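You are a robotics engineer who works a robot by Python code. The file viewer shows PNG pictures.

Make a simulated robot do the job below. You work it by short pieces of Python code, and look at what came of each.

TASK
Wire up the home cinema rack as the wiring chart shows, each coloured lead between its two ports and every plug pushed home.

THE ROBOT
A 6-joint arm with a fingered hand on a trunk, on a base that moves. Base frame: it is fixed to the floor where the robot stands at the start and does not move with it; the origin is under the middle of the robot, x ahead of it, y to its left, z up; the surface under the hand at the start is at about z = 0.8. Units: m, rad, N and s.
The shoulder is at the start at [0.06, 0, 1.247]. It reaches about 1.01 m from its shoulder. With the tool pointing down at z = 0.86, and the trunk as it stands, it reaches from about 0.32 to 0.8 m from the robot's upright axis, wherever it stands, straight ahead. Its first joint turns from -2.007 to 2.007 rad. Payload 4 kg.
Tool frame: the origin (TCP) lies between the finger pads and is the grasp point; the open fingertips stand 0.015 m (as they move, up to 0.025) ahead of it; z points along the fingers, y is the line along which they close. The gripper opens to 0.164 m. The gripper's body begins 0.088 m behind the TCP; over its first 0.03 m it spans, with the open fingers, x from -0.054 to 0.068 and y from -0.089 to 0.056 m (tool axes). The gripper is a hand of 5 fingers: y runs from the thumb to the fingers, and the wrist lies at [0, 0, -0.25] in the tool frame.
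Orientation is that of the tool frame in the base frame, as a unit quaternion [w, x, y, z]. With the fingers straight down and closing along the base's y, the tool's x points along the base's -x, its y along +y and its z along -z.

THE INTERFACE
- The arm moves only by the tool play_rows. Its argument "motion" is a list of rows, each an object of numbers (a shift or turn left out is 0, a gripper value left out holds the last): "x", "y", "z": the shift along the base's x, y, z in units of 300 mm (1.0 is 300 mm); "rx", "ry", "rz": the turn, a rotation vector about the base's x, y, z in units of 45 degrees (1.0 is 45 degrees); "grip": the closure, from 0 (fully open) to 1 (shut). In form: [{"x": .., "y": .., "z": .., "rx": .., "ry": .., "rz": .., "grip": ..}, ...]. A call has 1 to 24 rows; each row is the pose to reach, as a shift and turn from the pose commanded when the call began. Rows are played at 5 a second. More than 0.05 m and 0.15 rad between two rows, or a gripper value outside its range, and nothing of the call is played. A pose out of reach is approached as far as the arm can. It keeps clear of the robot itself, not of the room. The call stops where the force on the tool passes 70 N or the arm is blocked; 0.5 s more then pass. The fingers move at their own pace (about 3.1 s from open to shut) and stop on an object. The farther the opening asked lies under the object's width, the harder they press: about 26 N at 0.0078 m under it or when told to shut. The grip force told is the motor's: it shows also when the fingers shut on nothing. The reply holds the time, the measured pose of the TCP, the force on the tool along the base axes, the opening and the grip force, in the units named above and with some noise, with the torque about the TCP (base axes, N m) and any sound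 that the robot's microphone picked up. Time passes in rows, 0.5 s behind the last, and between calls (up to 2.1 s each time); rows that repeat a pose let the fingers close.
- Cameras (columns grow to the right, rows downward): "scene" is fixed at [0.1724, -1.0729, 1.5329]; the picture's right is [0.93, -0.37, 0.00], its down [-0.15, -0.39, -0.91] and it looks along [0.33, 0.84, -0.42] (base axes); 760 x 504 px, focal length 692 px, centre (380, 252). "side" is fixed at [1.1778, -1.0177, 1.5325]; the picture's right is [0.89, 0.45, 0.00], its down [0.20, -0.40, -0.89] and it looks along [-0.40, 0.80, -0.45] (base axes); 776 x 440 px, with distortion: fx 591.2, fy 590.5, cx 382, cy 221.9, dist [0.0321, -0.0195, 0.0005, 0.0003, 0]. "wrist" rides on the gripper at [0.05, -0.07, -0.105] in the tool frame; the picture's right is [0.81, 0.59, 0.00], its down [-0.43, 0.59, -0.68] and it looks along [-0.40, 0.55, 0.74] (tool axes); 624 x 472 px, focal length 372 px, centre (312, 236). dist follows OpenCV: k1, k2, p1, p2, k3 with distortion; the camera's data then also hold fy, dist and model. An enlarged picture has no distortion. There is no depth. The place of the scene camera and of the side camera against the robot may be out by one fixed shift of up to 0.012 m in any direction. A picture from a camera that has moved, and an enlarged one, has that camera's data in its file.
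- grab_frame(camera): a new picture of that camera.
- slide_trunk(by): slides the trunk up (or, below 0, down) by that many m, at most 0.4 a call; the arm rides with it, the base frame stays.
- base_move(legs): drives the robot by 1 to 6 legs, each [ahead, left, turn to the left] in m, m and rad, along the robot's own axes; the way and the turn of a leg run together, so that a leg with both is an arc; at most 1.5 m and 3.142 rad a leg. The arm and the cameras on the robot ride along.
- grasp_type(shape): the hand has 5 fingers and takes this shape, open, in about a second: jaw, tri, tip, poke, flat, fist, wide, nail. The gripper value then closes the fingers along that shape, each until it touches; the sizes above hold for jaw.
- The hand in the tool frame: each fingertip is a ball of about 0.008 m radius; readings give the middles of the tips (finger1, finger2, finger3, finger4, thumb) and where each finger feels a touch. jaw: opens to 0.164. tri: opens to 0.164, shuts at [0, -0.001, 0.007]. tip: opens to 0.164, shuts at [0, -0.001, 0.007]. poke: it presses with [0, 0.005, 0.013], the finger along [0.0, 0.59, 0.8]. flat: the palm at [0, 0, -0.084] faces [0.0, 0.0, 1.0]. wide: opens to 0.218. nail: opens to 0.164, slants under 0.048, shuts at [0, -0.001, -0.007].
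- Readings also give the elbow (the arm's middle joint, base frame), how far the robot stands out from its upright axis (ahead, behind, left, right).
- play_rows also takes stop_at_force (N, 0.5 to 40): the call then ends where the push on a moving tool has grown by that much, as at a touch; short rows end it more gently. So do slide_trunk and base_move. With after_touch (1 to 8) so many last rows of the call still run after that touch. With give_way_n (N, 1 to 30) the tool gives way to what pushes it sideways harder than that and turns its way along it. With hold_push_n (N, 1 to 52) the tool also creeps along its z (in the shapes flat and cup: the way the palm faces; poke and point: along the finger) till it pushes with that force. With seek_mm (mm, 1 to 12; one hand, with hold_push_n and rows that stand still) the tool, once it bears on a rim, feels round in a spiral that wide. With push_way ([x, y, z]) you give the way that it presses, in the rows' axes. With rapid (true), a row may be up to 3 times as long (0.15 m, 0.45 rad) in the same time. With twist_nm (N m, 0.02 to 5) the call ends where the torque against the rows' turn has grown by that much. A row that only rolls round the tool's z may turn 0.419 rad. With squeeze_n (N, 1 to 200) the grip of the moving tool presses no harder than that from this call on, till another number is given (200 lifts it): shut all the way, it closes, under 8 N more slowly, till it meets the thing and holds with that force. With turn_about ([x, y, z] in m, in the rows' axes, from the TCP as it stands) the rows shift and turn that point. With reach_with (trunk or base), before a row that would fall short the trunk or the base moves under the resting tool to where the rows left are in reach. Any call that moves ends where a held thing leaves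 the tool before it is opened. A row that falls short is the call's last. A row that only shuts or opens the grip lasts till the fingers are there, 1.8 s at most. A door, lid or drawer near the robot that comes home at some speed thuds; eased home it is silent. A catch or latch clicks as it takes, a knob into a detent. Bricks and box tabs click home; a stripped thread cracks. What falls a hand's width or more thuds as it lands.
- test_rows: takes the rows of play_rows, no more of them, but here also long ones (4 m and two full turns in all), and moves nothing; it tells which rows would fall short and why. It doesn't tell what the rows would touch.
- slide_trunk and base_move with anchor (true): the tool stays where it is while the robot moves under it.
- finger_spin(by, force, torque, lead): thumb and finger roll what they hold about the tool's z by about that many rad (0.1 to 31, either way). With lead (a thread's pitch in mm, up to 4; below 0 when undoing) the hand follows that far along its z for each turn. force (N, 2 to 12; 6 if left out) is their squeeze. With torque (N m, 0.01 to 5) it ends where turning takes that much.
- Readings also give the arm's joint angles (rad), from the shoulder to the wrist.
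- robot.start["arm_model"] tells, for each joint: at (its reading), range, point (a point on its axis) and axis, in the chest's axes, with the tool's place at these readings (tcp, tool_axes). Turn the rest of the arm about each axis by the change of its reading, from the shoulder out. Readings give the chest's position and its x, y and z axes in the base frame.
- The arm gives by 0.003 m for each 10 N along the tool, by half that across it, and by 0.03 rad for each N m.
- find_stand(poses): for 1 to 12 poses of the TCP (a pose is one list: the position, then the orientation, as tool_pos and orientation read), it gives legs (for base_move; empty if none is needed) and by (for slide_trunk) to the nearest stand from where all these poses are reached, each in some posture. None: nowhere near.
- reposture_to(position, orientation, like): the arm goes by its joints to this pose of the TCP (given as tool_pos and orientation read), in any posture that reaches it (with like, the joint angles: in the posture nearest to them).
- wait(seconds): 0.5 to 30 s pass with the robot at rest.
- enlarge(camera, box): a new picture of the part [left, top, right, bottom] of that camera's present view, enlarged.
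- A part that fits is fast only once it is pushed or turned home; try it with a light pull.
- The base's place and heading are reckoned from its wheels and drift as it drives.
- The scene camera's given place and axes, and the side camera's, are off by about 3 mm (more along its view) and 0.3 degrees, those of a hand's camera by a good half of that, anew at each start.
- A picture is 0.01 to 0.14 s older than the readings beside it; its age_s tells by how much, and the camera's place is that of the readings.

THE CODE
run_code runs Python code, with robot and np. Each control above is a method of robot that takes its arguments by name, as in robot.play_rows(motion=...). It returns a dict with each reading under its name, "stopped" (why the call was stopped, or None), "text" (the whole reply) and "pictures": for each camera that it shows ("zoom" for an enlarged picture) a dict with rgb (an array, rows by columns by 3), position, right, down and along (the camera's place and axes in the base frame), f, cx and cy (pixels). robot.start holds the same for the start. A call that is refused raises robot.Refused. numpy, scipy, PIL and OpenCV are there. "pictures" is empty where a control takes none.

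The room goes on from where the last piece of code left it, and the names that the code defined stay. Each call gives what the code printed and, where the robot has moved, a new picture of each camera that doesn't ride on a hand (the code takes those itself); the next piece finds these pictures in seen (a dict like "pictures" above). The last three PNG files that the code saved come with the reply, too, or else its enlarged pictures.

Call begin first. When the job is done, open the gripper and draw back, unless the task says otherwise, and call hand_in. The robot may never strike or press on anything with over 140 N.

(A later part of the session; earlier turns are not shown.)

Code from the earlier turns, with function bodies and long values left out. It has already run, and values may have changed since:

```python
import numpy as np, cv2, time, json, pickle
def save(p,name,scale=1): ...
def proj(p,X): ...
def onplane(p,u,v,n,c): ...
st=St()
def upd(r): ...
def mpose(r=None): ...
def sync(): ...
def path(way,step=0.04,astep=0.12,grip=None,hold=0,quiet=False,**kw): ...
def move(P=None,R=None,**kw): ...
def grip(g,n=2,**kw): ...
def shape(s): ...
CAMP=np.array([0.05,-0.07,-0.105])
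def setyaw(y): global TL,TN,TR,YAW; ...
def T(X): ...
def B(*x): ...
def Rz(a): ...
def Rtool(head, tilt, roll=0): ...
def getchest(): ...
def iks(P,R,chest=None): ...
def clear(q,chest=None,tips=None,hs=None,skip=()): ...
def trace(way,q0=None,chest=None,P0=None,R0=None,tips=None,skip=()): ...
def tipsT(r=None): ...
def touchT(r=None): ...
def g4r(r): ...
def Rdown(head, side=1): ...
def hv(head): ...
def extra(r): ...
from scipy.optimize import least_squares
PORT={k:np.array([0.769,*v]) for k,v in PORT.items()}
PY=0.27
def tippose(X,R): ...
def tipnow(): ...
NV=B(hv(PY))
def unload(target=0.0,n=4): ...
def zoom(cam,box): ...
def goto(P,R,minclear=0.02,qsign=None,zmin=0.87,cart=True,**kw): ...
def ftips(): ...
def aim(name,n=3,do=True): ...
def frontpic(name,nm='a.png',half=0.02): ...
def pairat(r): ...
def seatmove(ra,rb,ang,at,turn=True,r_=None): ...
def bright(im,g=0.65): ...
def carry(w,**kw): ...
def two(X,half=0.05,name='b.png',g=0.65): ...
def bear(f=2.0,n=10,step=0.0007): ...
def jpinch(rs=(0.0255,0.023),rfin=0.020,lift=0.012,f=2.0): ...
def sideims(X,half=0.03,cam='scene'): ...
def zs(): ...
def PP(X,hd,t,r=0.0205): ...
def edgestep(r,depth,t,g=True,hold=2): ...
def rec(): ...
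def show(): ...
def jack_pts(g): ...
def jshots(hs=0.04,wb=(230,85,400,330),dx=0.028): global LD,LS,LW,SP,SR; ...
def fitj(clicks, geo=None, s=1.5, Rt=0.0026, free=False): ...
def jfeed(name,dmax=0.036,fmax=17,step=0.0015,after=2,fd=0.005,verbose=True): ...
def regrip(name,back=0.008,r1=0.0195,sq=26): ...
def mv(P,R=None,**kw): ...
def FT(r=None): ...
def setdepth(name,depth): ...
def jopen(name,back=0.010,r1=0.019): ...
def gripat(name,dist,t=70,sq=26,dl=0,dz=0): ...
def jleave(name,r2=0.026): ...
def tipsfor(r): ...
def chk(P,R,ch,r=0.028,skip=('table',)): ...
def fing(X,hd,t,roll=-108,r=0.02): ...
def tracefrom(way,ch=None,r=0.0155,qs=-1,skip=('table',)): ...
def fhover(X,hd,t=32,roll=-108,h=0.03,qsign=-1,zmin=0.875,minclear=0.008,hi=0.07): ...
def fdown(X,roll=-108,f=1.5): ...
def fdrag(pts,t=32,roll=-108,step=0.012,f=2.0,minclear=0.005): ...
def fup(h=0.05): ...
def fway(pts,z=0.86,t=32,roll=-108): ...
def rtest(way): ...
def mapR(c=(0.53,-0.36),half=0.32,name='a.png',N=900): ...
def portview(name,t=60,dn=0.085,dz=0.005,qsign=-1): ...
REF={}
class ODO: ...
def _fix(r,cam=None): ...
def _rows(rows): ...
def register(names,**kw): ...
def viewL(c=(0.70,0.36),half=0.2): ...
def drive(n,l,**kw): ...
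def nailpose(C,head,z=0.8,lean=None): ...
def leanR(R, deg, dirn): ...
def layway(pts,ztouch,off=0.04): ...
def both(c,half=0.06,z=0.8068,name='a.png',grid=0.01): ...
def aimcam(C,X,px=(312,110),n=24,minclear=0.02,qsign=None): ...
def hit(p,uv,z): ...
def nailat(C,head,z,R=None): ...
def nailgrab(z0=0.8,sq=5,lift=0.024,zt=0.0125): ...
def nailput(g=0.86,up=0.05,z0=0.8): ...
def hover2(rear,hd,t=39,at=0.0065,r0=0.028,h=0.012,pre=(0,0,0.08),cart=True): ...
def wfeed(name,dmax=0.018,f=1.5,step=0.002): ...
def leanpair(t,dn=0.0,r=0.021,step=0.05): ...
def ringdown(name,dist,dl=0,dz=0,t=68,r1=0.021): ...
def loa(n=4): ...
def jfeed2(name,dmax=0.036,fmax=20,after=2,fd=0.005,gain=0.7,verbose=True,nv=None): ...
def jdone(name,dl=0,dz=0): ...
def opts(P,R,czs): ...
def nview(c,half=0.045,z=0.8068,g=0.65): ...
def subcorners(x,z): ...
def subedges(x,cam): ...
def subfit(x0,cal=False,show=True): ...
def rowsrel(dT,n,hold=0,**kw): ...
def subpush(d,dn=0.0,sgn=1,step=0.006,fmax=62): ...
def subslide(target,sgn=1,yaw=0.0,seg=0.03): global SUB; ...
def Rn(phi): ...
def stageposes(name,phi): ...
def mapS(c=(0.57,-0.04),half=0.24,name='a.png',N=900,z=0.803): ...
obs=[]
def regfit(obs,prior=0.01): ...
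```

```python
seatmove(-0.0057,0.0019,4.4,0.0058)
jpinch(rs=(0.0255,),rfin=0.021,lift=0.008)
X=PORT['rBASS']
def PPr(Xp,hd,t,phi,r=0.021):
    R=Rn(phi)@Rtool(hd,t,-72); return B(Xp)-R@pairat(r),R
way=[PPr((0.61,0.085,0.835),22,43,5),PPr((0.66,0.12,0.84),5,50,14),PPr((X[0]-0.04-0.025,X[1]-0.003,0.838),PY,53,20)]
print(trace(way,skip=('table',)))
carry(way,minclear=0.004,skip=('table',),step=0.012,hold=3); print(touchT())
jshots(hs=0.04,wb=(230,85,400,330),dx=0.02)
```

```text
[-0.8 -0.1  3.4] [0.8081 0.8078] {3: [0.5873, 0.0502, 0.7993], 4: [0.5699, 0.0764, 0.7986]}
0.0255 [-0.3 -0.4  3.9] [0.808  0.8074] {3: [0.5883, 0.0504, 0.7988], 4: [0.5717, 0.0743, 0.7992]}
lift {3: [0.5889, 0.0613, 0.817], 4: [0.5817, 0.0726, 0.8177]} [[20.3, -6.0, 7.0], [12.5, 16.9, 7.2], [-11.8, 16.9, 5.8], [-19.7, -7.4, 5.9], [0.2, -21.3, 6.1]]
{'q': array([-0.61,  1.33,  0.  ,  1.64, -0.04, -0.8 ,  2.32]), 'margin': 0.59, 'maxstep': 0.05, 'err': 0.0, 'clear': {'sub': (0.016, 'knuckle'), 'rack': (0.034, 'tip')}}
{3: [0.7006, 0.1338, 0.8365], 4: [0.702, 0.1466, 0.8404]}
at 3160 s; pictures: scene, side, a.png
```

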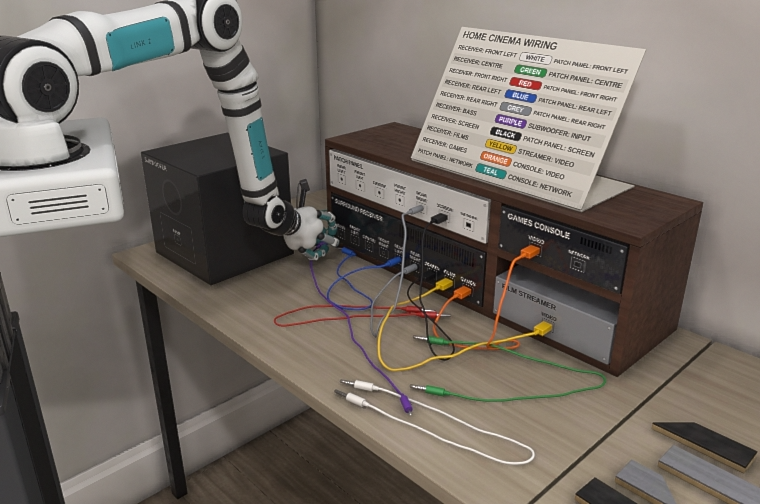

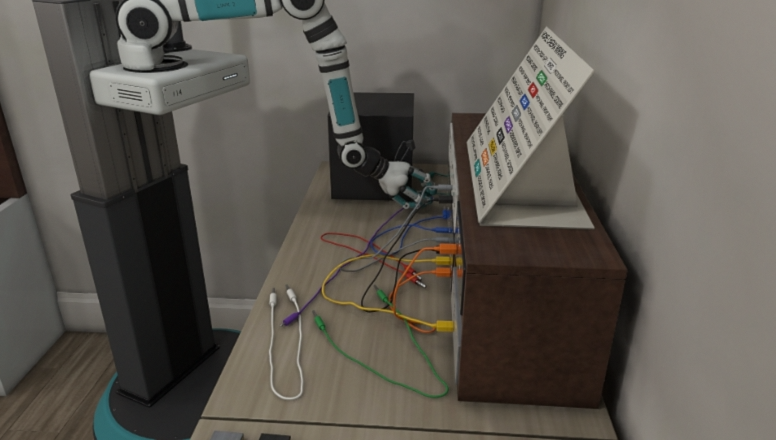

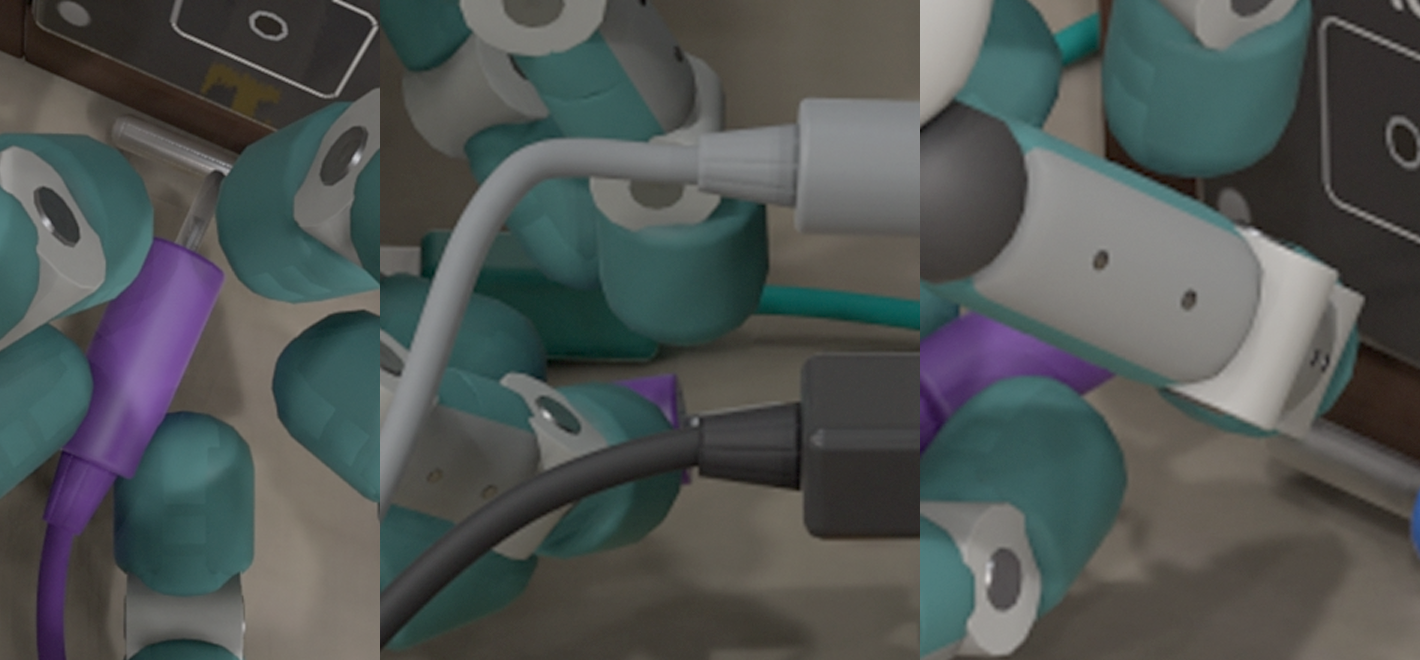

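```python
PG=(0.014,0.0315,0.011)
fitj({'w':{'T':(217,170),'f':(187.5,254),'r':(97,464),'e':(63,526)},'d':{'f':(683,430)},'s':{'a':(1000,366)}},geo=PG,Rt=0.0015)
t_=touchT(); m=(np.array(t_[3])+np.array(t_[4]))/2; tip=T(SP+SR@st.tip); d=T(SR@st.d); v=m-tip; print('pinch off axis',((v-(v@d)*d)*1000).round(1),'along',round(v@d*1000,1))
```

```text
tip T [0.7433 0.1404 0.8416] tool [ 0.0095 -0.0053  0.0385] d [ 0.6538 -0.2485  0.7148] yaw,pitch [-0.4  7.6] sd [0.54 0.27 1.24] [0.7 3.3]
geo [14.  31.5 11. ] camshift [-0.   0.3 -0.  -0.1] res 2.8 1.07 ins tilt 45.8
tips behind pin tip [15.3 25.9 42.3 41.5 25.3]
pinch off axis [-0.3 -0.5  2.4] along -42.0
at 3160 s; pictures: none, as the robot has not moved
```

```python
def tipto(name,d,dl=0,dz=0,R=None,**kw):
    X=PORT[name]; R=st.R.copy() if R is None else R; P,_=tippose(X-hv(PY)*d+[0,dl,dz],R); kw.setdefault('step',0.005); kw.setdefault('hold',3)
    tr=trace([(P,R)],skip=('table',))
    if tr['margin']<0.02: raise Exception(str(tr))
    r=mv(P,R,**kw); print('tip',((tipnow()-X)*1000).round(1),FT().round(1),list(touchT()),r['stopped'] or ''); return r
tipto('rBASS',0.006)
print((tipsT()-X).round(4)[0])
try: aim('rBASS',n=1,do=False)
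except Exception as e: print(e)
frontpic('rBASS',half=0.016); two(X-[0.008,0,0],0.022)
```

```text
tip [-4.7 -0.2  0.6] [ 0.1 -0.   0. ] [3, 4] 
[-0.0236 -0.0121  0.0253]
aim dn,dl,dz [[6.9, -0.3, -1.4]] score 0.14 size [26.92 22.07]
at 3163 s; pictures: scene, side, a.png, b.png
```

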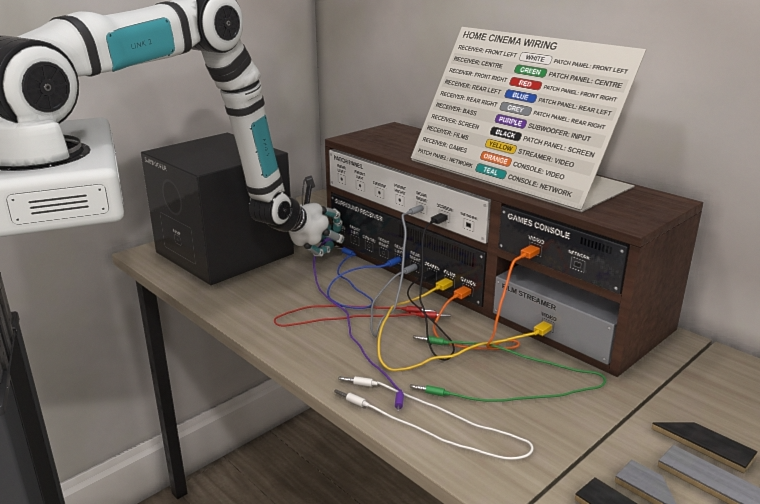

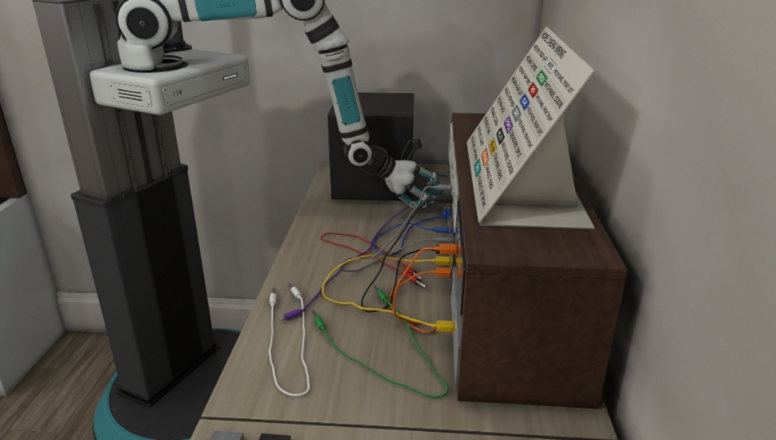

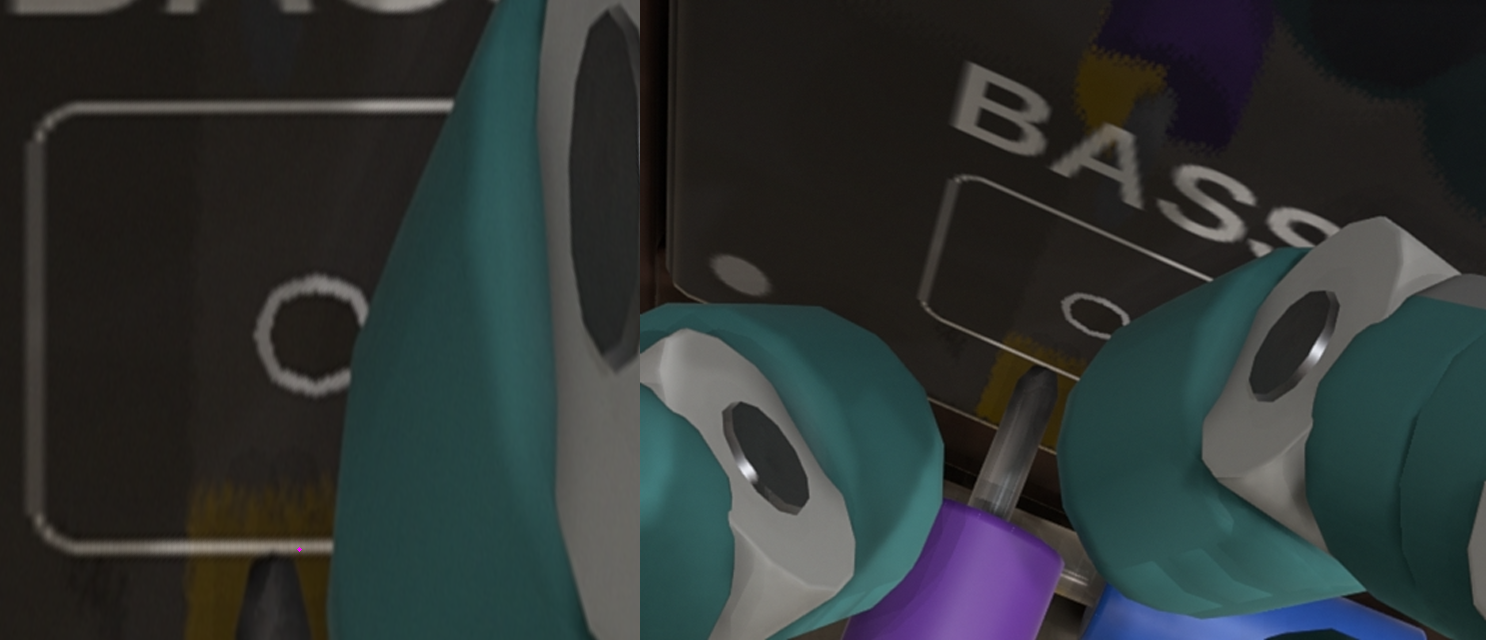

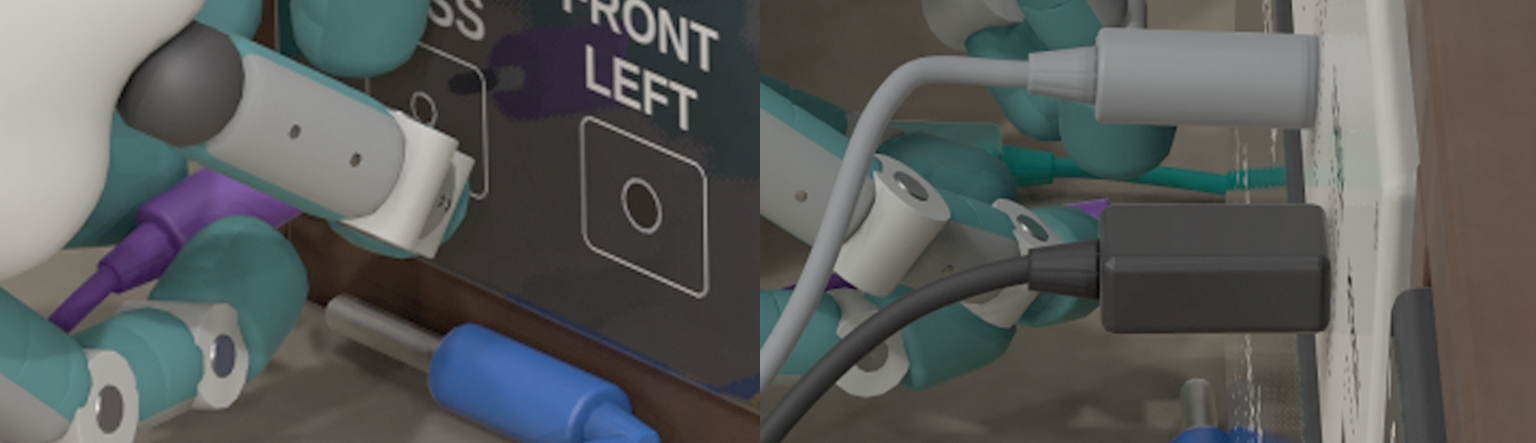

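```python
def retip(du,dv):
    # du,dv: seen minus predicted tip in the front picture (px)
    X,half,k,w=st.fp; Rc=np.stack([w['right'],w['down'],w['along']],1); Pt=w['position']+Rc@st.tipc
    u=proj(w,Pt); q=onplane(w,u[0],u[1],TN,X[0]); q2=q+B(0,-du/k,-dv/k); d=(q2-w['position']); d/=np.linalg.norm(d)
    Pn=w['position']+d*((Pt-w['position'])@d); dlt=Pn-Pt; st.tipc=st.tipc+Rc.T@dlt; st.tip=st.tip+st.R.T@dlt; print('tip moved',(T(dlt)*1000).round(1))
retip(-27,3)
tipto('rBASS',0.004,0.0001,-0.0007)
o=[]
for i in range(7):
    r=move(st.P+NV*0.001,hold=2,quiet=True); F=FT(); o.append('%s %s'%(((tipnow()-X)*1000).round(1).tolist(),F.round(1).tolist()))
    if -F[0]>0.9: break
print(' | '.join(o),list(touchT()))
frontpic('rBASS',half=0.016); two(X-[0.008,0,0],0.022)
```

```text
tip moved [-0.1  1.3 -0. ]
tip [-2.9  1.  -0.6] [-0.1 -0.1  0.1] [3, 4] 
[-2.9, 1.0, -0.5] [-0.0, -0.0, -0.1] | [-1.8, -0.2, 0.1] [-0.2, -0.0, 0.2] | [-1.6, 0.0, -1.3] [0.2, -0.2, -0.4] | [-1.2, -0.2, -1.7] [-0.6, -0.3, -0.1] | [1.5, -0.1, -0.8] [-0.3, 0.1, -0.4] | [1.5, -0.2, -0.9] [-0.1, -0.5, -0.2] | [3.3, 0.2, -0.2] [-0.5, 0.1, 0.2] [3, 4]
at 3171 s; pictures: scene, side, a.png, b.png
```

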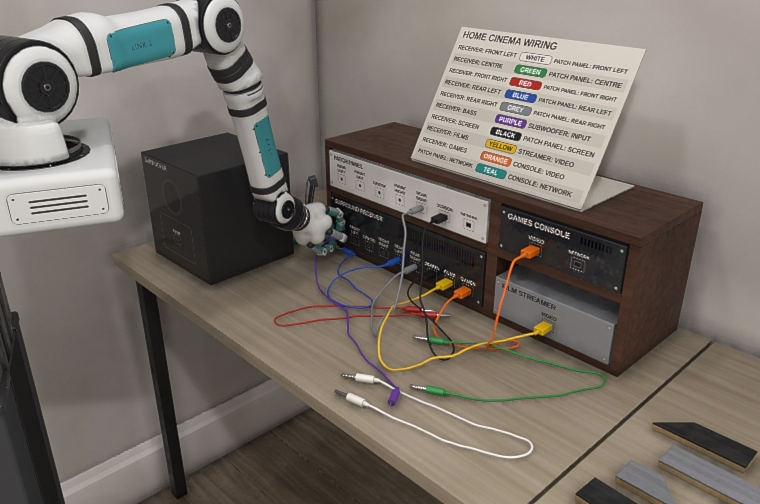

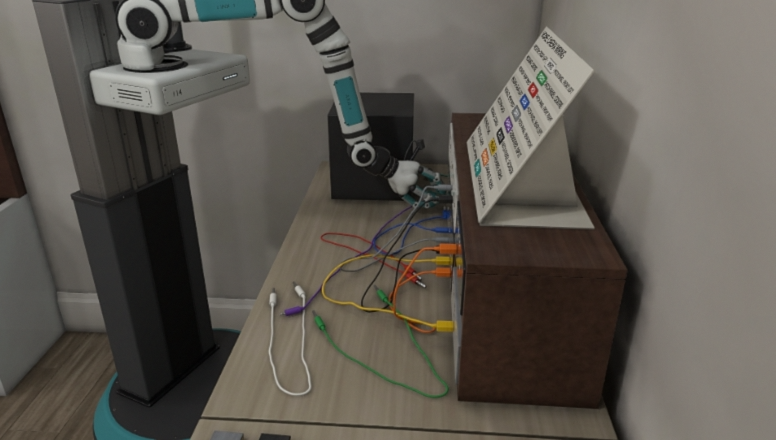

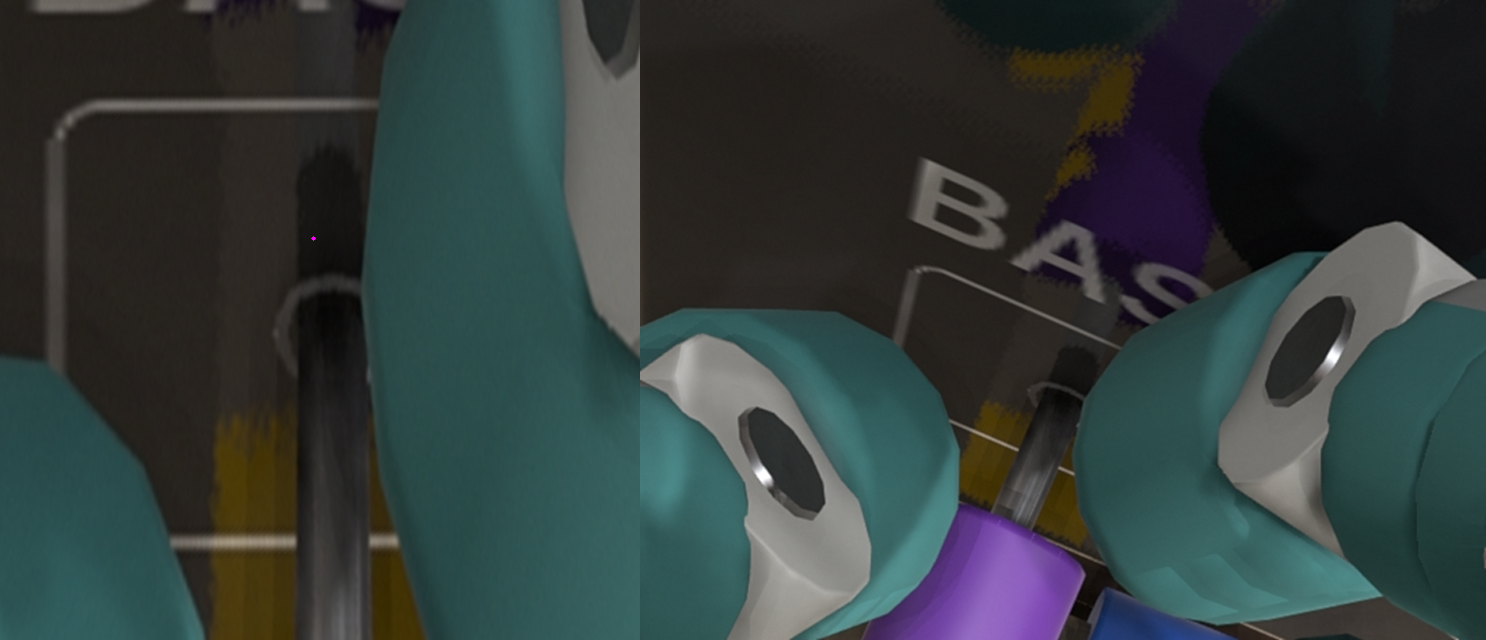

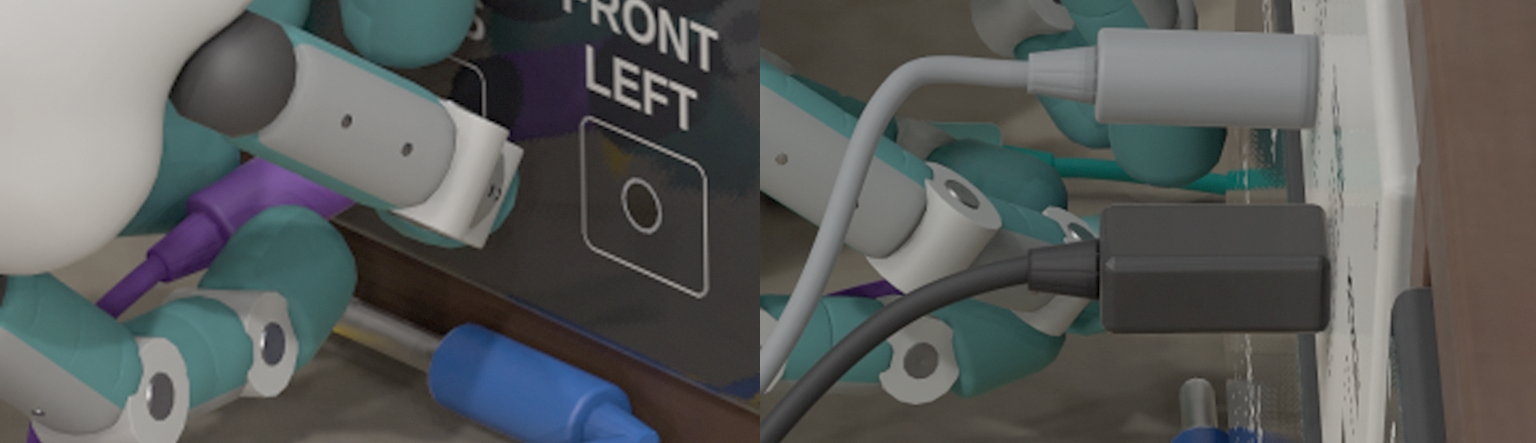

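```python
def pinchmid():
    t_=touchT(); return (np.array(t_[3])+np.array(t_[4]))/2
def meanmid(n=3):
    o=[]
    for i in range(n): upd(robot.play_rows(motion=[{}])); o.append(pinchmid())
    return np.mean(o,0)
def leanpair(t,phi=0,dT=(0,0,0),r=0.021,step=0.05):
    C=st.P+st.R@pairat(r); tipw=st.P+st.R@st.tip; R=Rn(phi)@Rtool(PY,t,-72); P=C+B(dT)-R@pairat(r)
    tr=trace([(P,R)],skip=()); print(tr['margin'],{k:v for k,v in tr['clear'].items() if v[0]<0.02})
    if tr['margin']<0.02: raise Exception('range')
    r_=mv(P,R,step=0.002,astep=step); st.tip=R.T@(tipw+NV*dT[0]-P); st.d=R.T@NV; print(t,FT().round(1),touchT(),r_['stopped'])
m=meanmid(); HOLE=X+[0,-0.0004,-0.0007]; e=HOLE+[0,-0.0003,0.0008]-m; print(((m-X)*1000).round(1),e.round(4))
leanpair(56,20,(0.0015,e[1],e[2]))
leanpair(64,20,(0.001,0,0))
print(((tipnow()-X)*1000).round(1),((meanmid()-X)*1000).round(1))
two(X-[0.012,0,0],0.025); save(bright(zoom('wrist',[180,90,440,287])['rgb']),'a.png')
```

```text
[-39.   -1.7  -4.6] [0.039  0.001  0.0047]
0.62 {'sub': (0.017, 'knuckle'), 'rack': (0.007, 'tip')}
56 [-2.1 -1.1 -0.7] {3: [0.7286, 0.1359, 0.8434], 4: [0.7285, 0.1469, 0.8469]} None
0.44 {'sub': (0.016, 'knuckle'), 'rack': (0.009, 'tip')}
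64 [-2.2 -0.3 -0.7] {3: [0.7291, 0.1348, 0.8426], 4: [0.7289, 0.1475, 0.8467]} None
[ 4.4  0.  -1. ] [-37.7  -0.6  -0.5]
at 3175 s; pictures: scene, side, b.png, a.png
```

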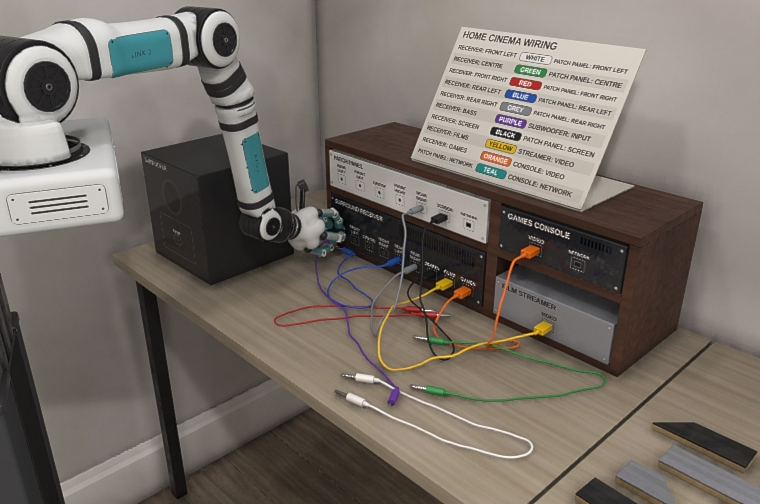

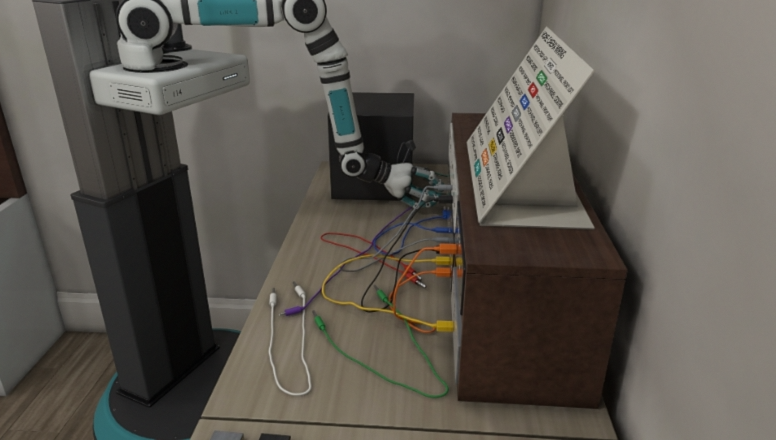

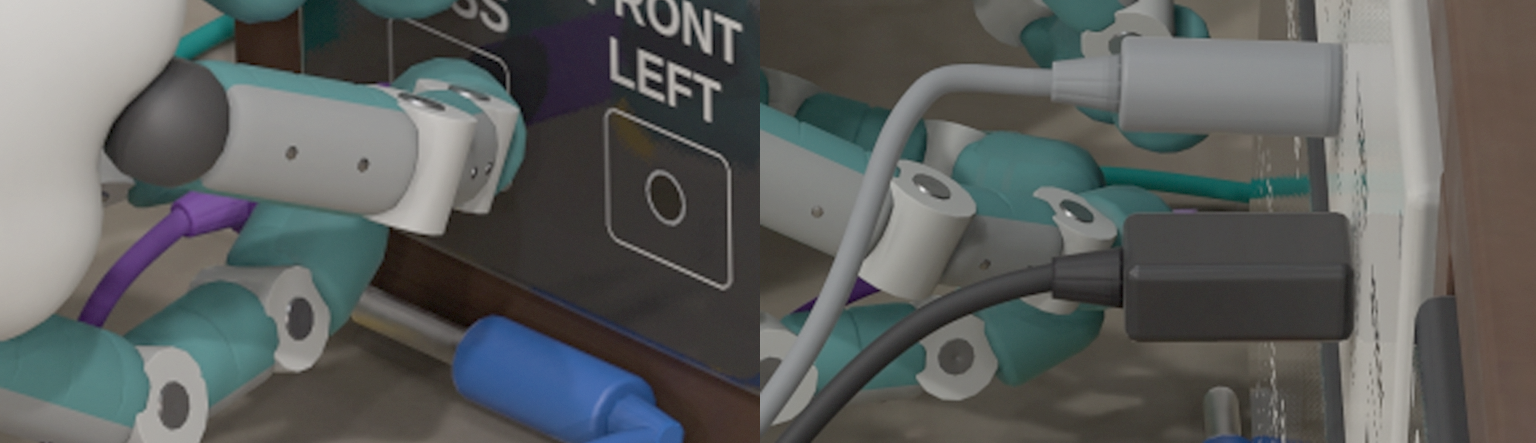

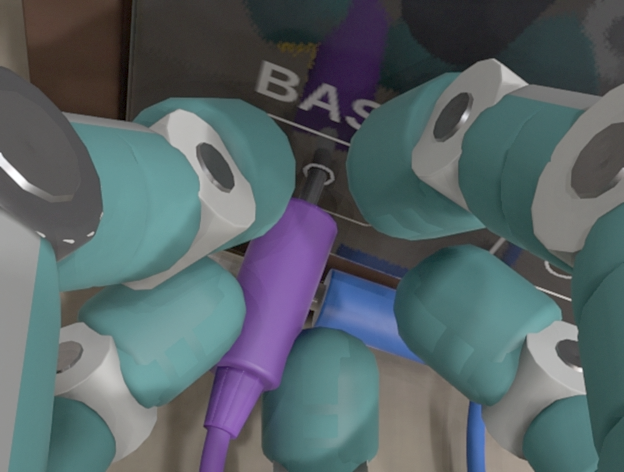

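```python
def pairpush(name,dmax,fmax=7,after=2):
    X=PORT[name]; o=[]; heard=None
    for i in range(30):
        r=move(st.P+NV*0.001,hold=2,quiet=True); F=T(r['mean force']); e=tipnow()-X; ex=extra(r)
        o.append('%.1f %s %s%s'%(e[0]*1000,F.round(1).tolist(),list(touchT()),ex or ''))
        if any('snap' in s or 'click' in s for s in ex) and heard is None: heard=i
        if heard is not None and i>=heard+after: break
        if -F[0]>fmax or e[0]>dmax or any(k not in (3,4) for k in touchT()) or len(touchT())<2: break
    print(' | '.join(o)); return heard is not None
leanpair(68,20)
ok=pairpush('rBASS',0.016); print(ok,touchT())
two(X-[0.012,0,0],0.025); save(bright(zoom('wrist',[180,90,440,287])['rgb']),'a.png')
```

```text
0.36 {'table': (0.018, 'knuckle'), 'sub': (0.016, 'knuckle'), 'rack': (0.012, 'tip')}
68 [-2.2 -0.9 -0.7] {3: [0.7282, 0.1345, 0.8414], 4: [0.7287, 0.1475, 0.8455]} None
4.4 [-2.8, -0.0, -1.0] [3, 4] | 5.5 [-3.7, 0.1, -0.7] [3, 4] | 6.6 [-5.2, -0.5, 0.1] [3, 4] | 6.8 [-6.0, -0.2, 0.1] [3, 4] | 7.6 [-5.2, -0.8, -0.4] [3, 4] | 9.1 [-4.3, -0.7, 0.4] [3, 4] | 12.0 [-4.3, -1.0, 0.8] [3, 4] | 12.5 [-4.0, -1.6, 0.6] [3, 4] | 13.7 [-3.7, -1.1, 0.8] [3, 4] | 14.0 [-4.1, -1.8, 0.7] [3, 4] | 15.2 [-3.3, -1.6, 0.7] [3, 4] | 18.3 [-3.3, -1.7, 1.4] [3, 4]
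False {3: [0.7454, 0.1361, 0.8406], 4: [0.744, 0.1483, 0.8446]}
at 3186 s; pictures: scene, side, b.png, a.png
```

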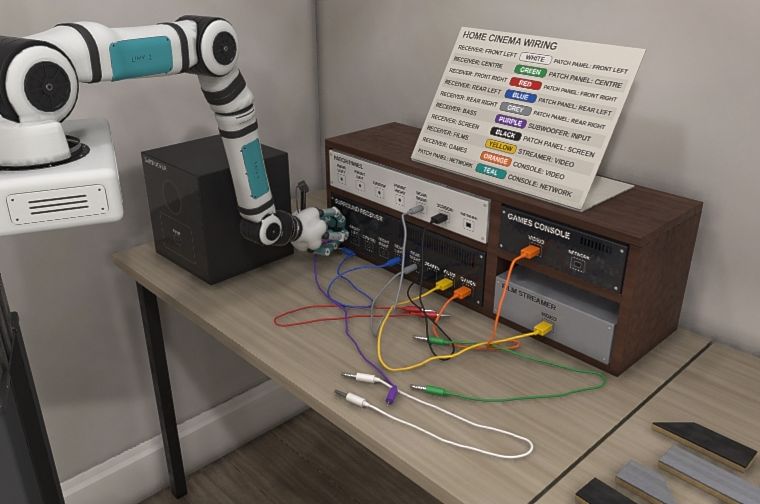

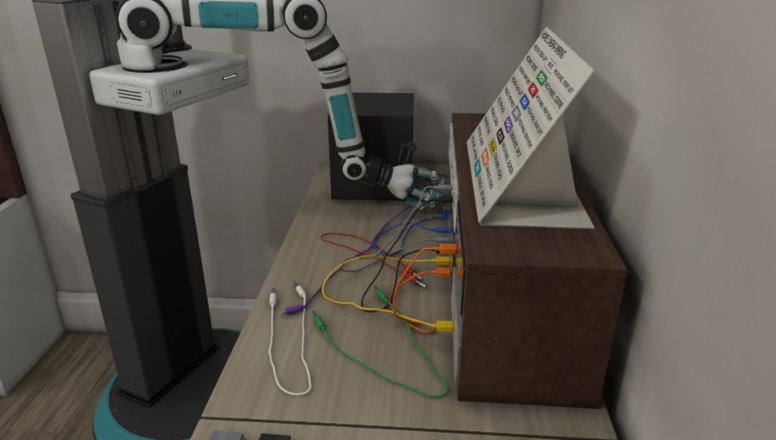

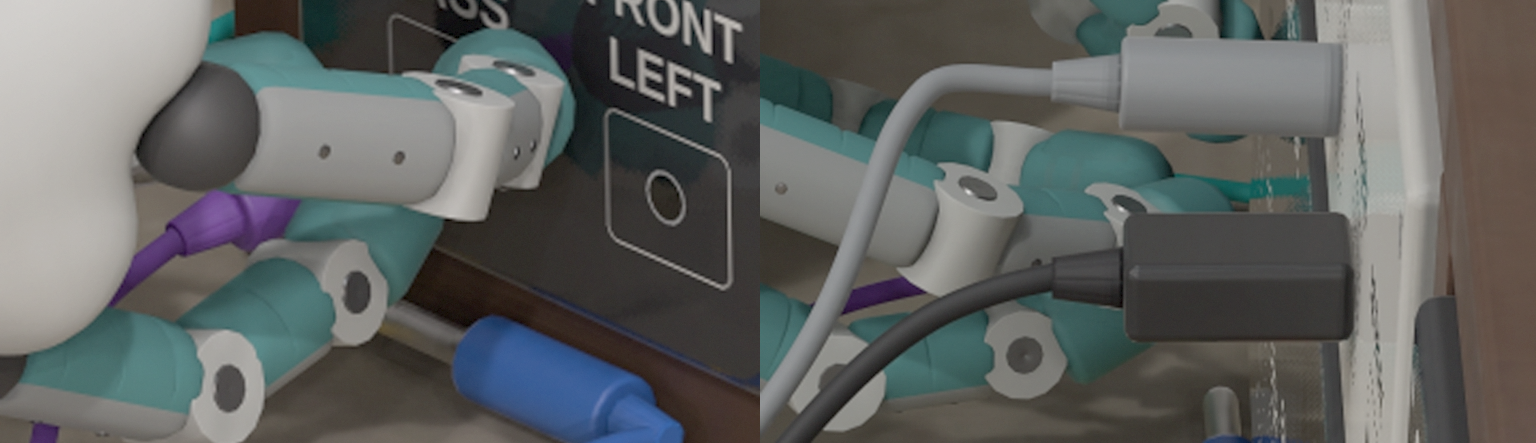

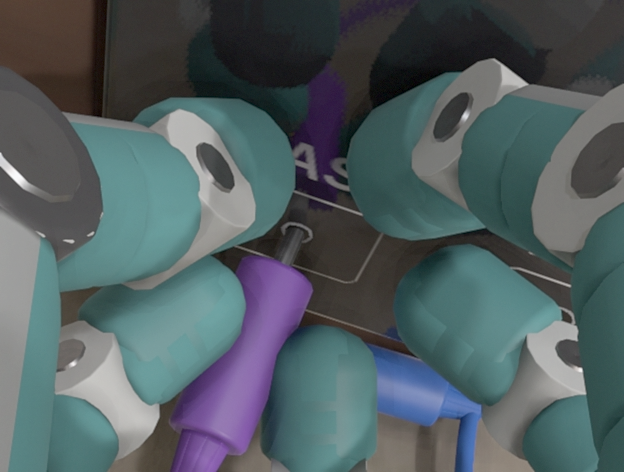

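```python
print(T(Rtool(0,68,-72)@CAMP).round(3),T(Rtool(0,68,-62)@CAMP).round(3))
for hd in (0,6,10):
  for t in (66,72):
    for roll in (-72,-62,-52,-82,-92):
        o=[]
        for d,r_ in ((0.029,0.022),(0.0205,0.014)):
            R=Rtool(hd,t,roll); P=B(X-hv(PY)*d)-R@np.array([0,0,0.005]); s=[(m,q) for m,q in iks(P,R,getchest()) if m>0.02 and q[5]<0]
            cl=clear(s[0][1],chest=getchest(),tips=tipsfor(r_)); o.append((cl['sub'],cl['table'][0],s[0][0]))
        if min(o[0][0][0],o[1][0][0])>0.002: print(hd,t,roll,round(np.degrees(np.arccos(R[:,2]@NV)),1),o)
```

```text
[-0.071  0.051  0.103] [-0.069  0.038  0.111]
6 66 -52 24.6 [((0.01, 'cam'), 0.008, 0.45), ((0.007, 'cam'), 0.011, 0.47)]
6 72 -52 18.9 [((0.008, 'cam'), -0.004, 0.32), ((0.009, 'cam'), 0.006, 0.34)]
10 66 -52 25.8 [((0.011, 'knuckle'), 0.006, 0.44), ((0.016, 'cam'), 0.009, 0.46)]
10 72 -52 20.4 [((0.014, 'knuckle'), -0.002, 0.32), ((0.012, 'cam'), 0.006, 0.34)]
at 3186 s; pictures: none, as the robot has not moved
```

```python
def ringgrip(name,dist,hole=(0,0),phi=0,t=68,sq=14,r0=0.021,ro=0.0265,r1=0.020):
    X=PORT[name]; H=X+[0,hole[0],hole[1]]; dn=Rn(phi)@np.array([0,0,-1.])
    print('unload',unload(-0.8).round(1))
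    C0=st.P+st.R@pairat(r0); r=path([(C0-st.R@pairat(ro),st.R)],grip=g4r(ro),hold=2,quiet=True,step=0.003); print(r['stopped'],FT().round(1),touchT())
    R=Rn(phi)@Rtool(PY,t,-72); C=B(H-hv(PY)*dist); P=C-R@np.array([0,0,0.005])
    mv(st.P+dn*0.009+NV*min(0,(P-st.P)@NV)*0.6,step=0.003,hold=0); print(FT().round(1),list(touchT()))
    r=mv(P,R,step=0.003,astep=0.05,grip=g4r(r1),hold=1); print(FT().round(1),list(touchT()),r['stopped'])
    r=upd(robot.play_rows(motion=[{'grip':1.0}]*3,squeeze_n=8)); r=upd(robot.play_rows(motion=[{'grip':1.0}]*3,squeeze_n=sq))
    print(r['opening'],r['grip_force'],FT().round(1),{k:((np.array(v)-X)*1000).round(1).tolist() for k,v in touchT().items()})
    st.f0=np.array(st.r['fingertips']); st.d=R.T@NV
ringgrip('rBASS',0.029,(-0.0004,-0.0007),phi=20,t=68,sq=14); setdepth('rBASS',0.0055)
two(X-[0.012,0,0],0.025); save(bright(zoom('wrist',[180,90,440,287])['rgb']),'a.png')
```

```text
unload [-0.9 -0.4  0.1]
None [-1.2 -0.  -0.5] {1: [0.7665, 0.1273, 0.8847]}
[0.3 0.2 0.3] []
[ 0.2 -0.5 -0.4] [3, 4] None
0.0001 9.5 [-0.1 -0.3 -0.2] {2: [-27.8, -2.2, -5.4], 3: [-33.4, -2.2, -10.4], 4: [-34.2, 13.9, -6.0]}
at 3197 s; pictures: scene, side, b.png, a.png
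```

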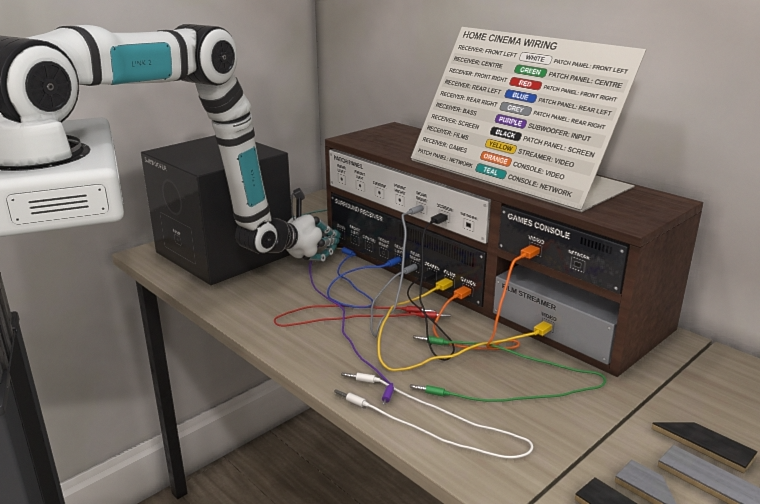

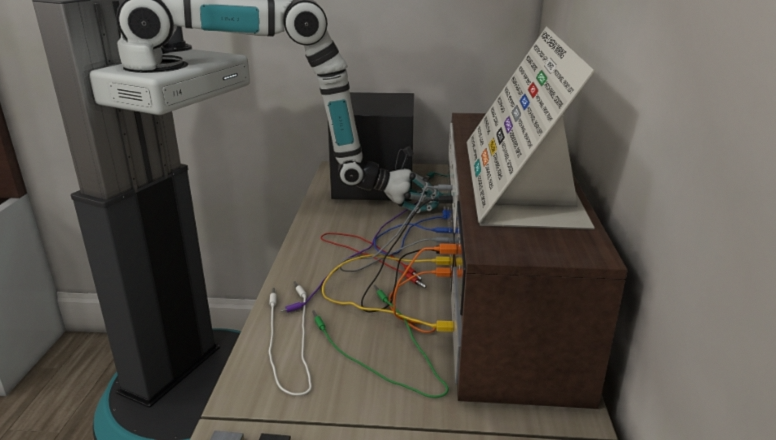

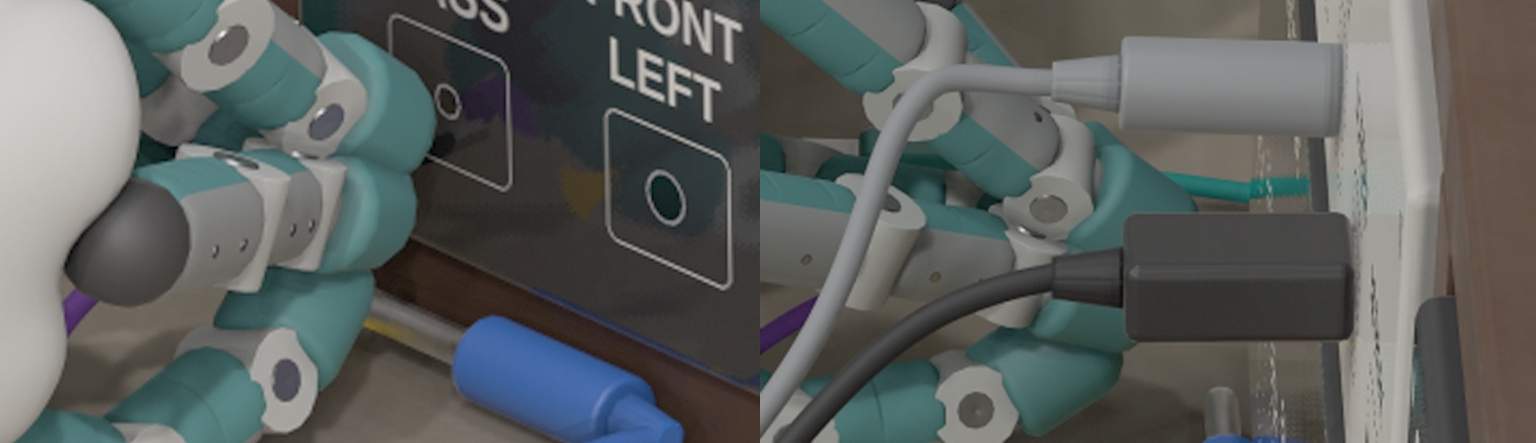

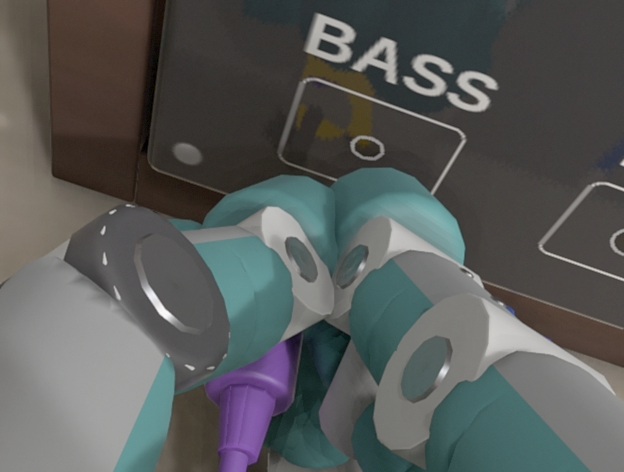

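```python
print(ftips(),touchT())
sync(); r=mv(st.P+B(-0.04,-0.01,0.012),step=0.005); print(r['stopped'],touchT(),st.r['grip_force'])
jshots(hs=0.04,wb=(230,120,400,365),dx=0.01); two(T(st.P),0.05)
```

```text
[[7.9, 1.0, 11.4], [-1.6, 7.4, 11.0], [-11.0, 13.3, 6.0], [-16.2, -11.1, 5.5], [-0.3, -4.5, 6.6]] {2: [0.7387, 0.1401, 0.8394], 3: [0.7331, 0.1401, 0.8344], 4: [0.7323, 0.1562, 0.8388]}
None {2: [0.6993, 0.1313, 0.8501], 3: [0.6931, 0.1309, 0.8462], 4: [0.6935, 0.1467, 0.8509]} 10.1
at 3200 s; pictures: scene, side, a.png, b.png
```

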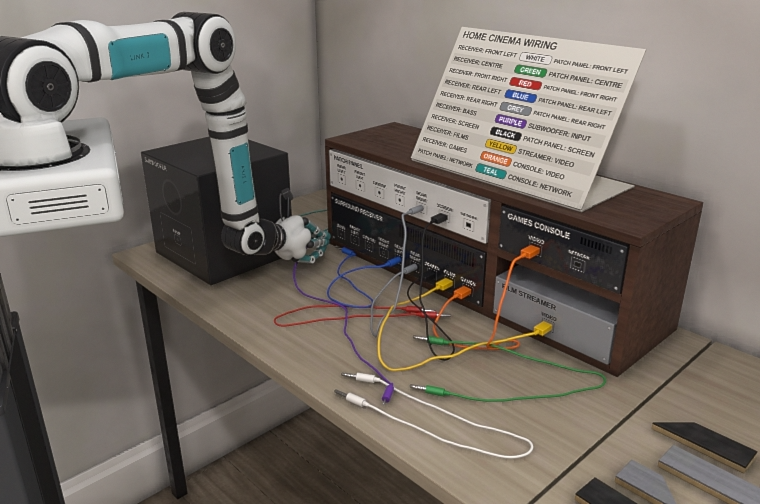

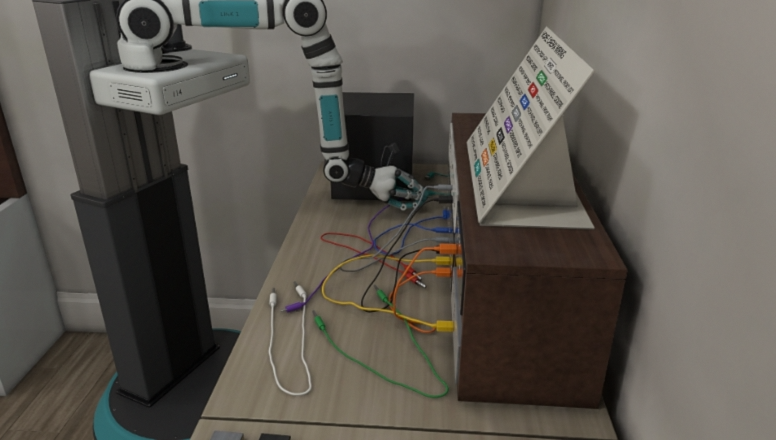

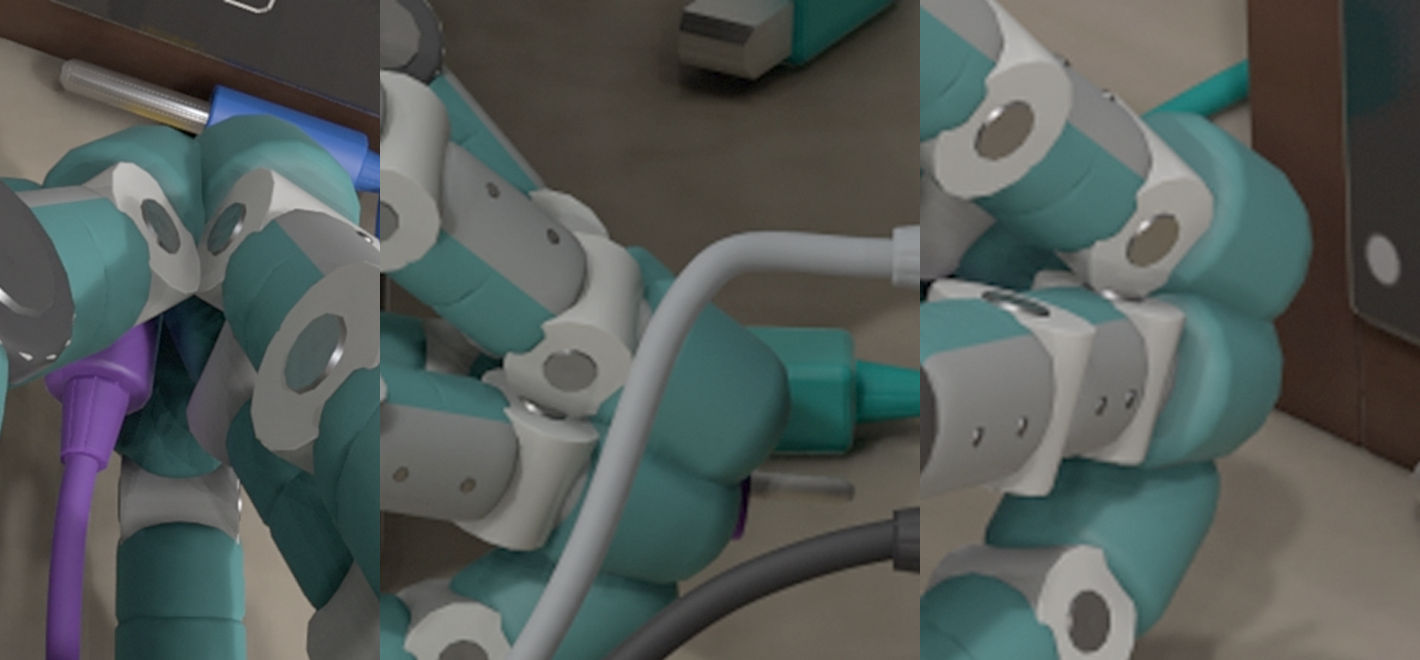

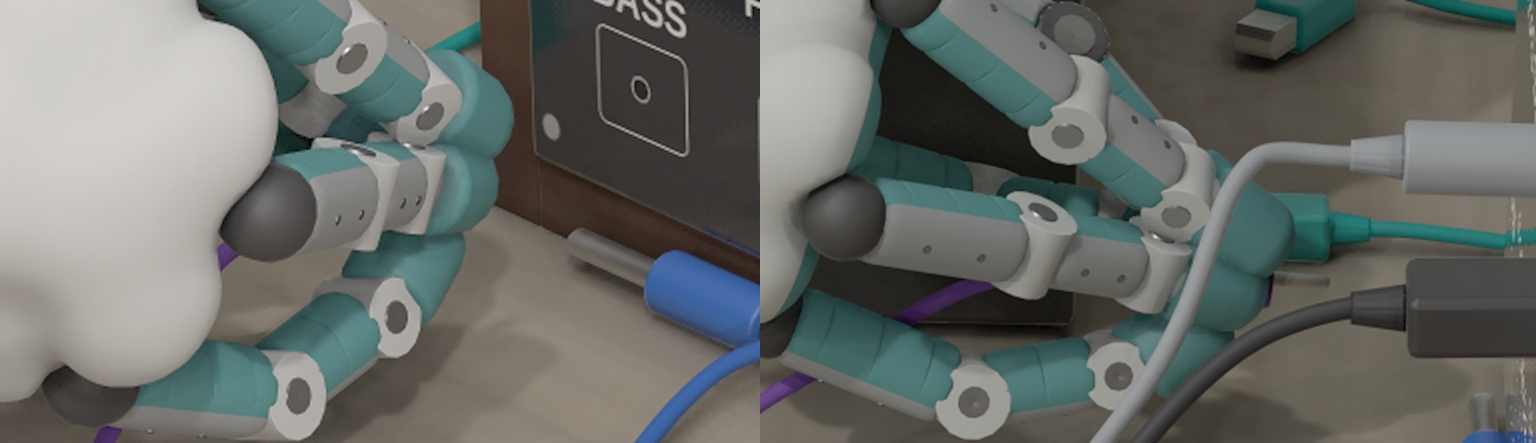

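```python
R=Rz(np.radians(-32))@st.R; way=[(B(0.66,0.08,0.875),Rz(np.radians(-10))@st.R),(B(0.64,0.03,0.885),R)]
print(trace(way))
carry(way,minclear=0.004,step=0.01,hold=4); print(touchT(),st.r['grip_force'],ftips())
X_=st.P+st.R@np.array([-0.008,0,0.012]); jshots(hs=0.035,wb=(230,120,400,365),dx=0.012); two(T(X_),0.035)
```

```text
{'q': array([-0.76,  1.36,  0.  ,  1.78,  0.8 , -1.2 ,  2.25]), 'margin': 0.18, 'maxstep': 0.07, 'err': 0.0, 'clear': {'table': (0.02, 'knuckle'), 'sub': (0.006, 'wrist')}}
{3: [0.6402, 0.0274, 0.8711], 4: [0.6477, 0.0408, 0.8753]} 9.7 [[7.9, 1.0, 11.4], [-1.6, 7.4, 11.0], [-11.6, 13.1, 6.5], [-16.2, -11.1, 5.5], [-0.3, -4.5, 6.6]]
at 3204 s; pictures: scene, side, a.png, b.png
```

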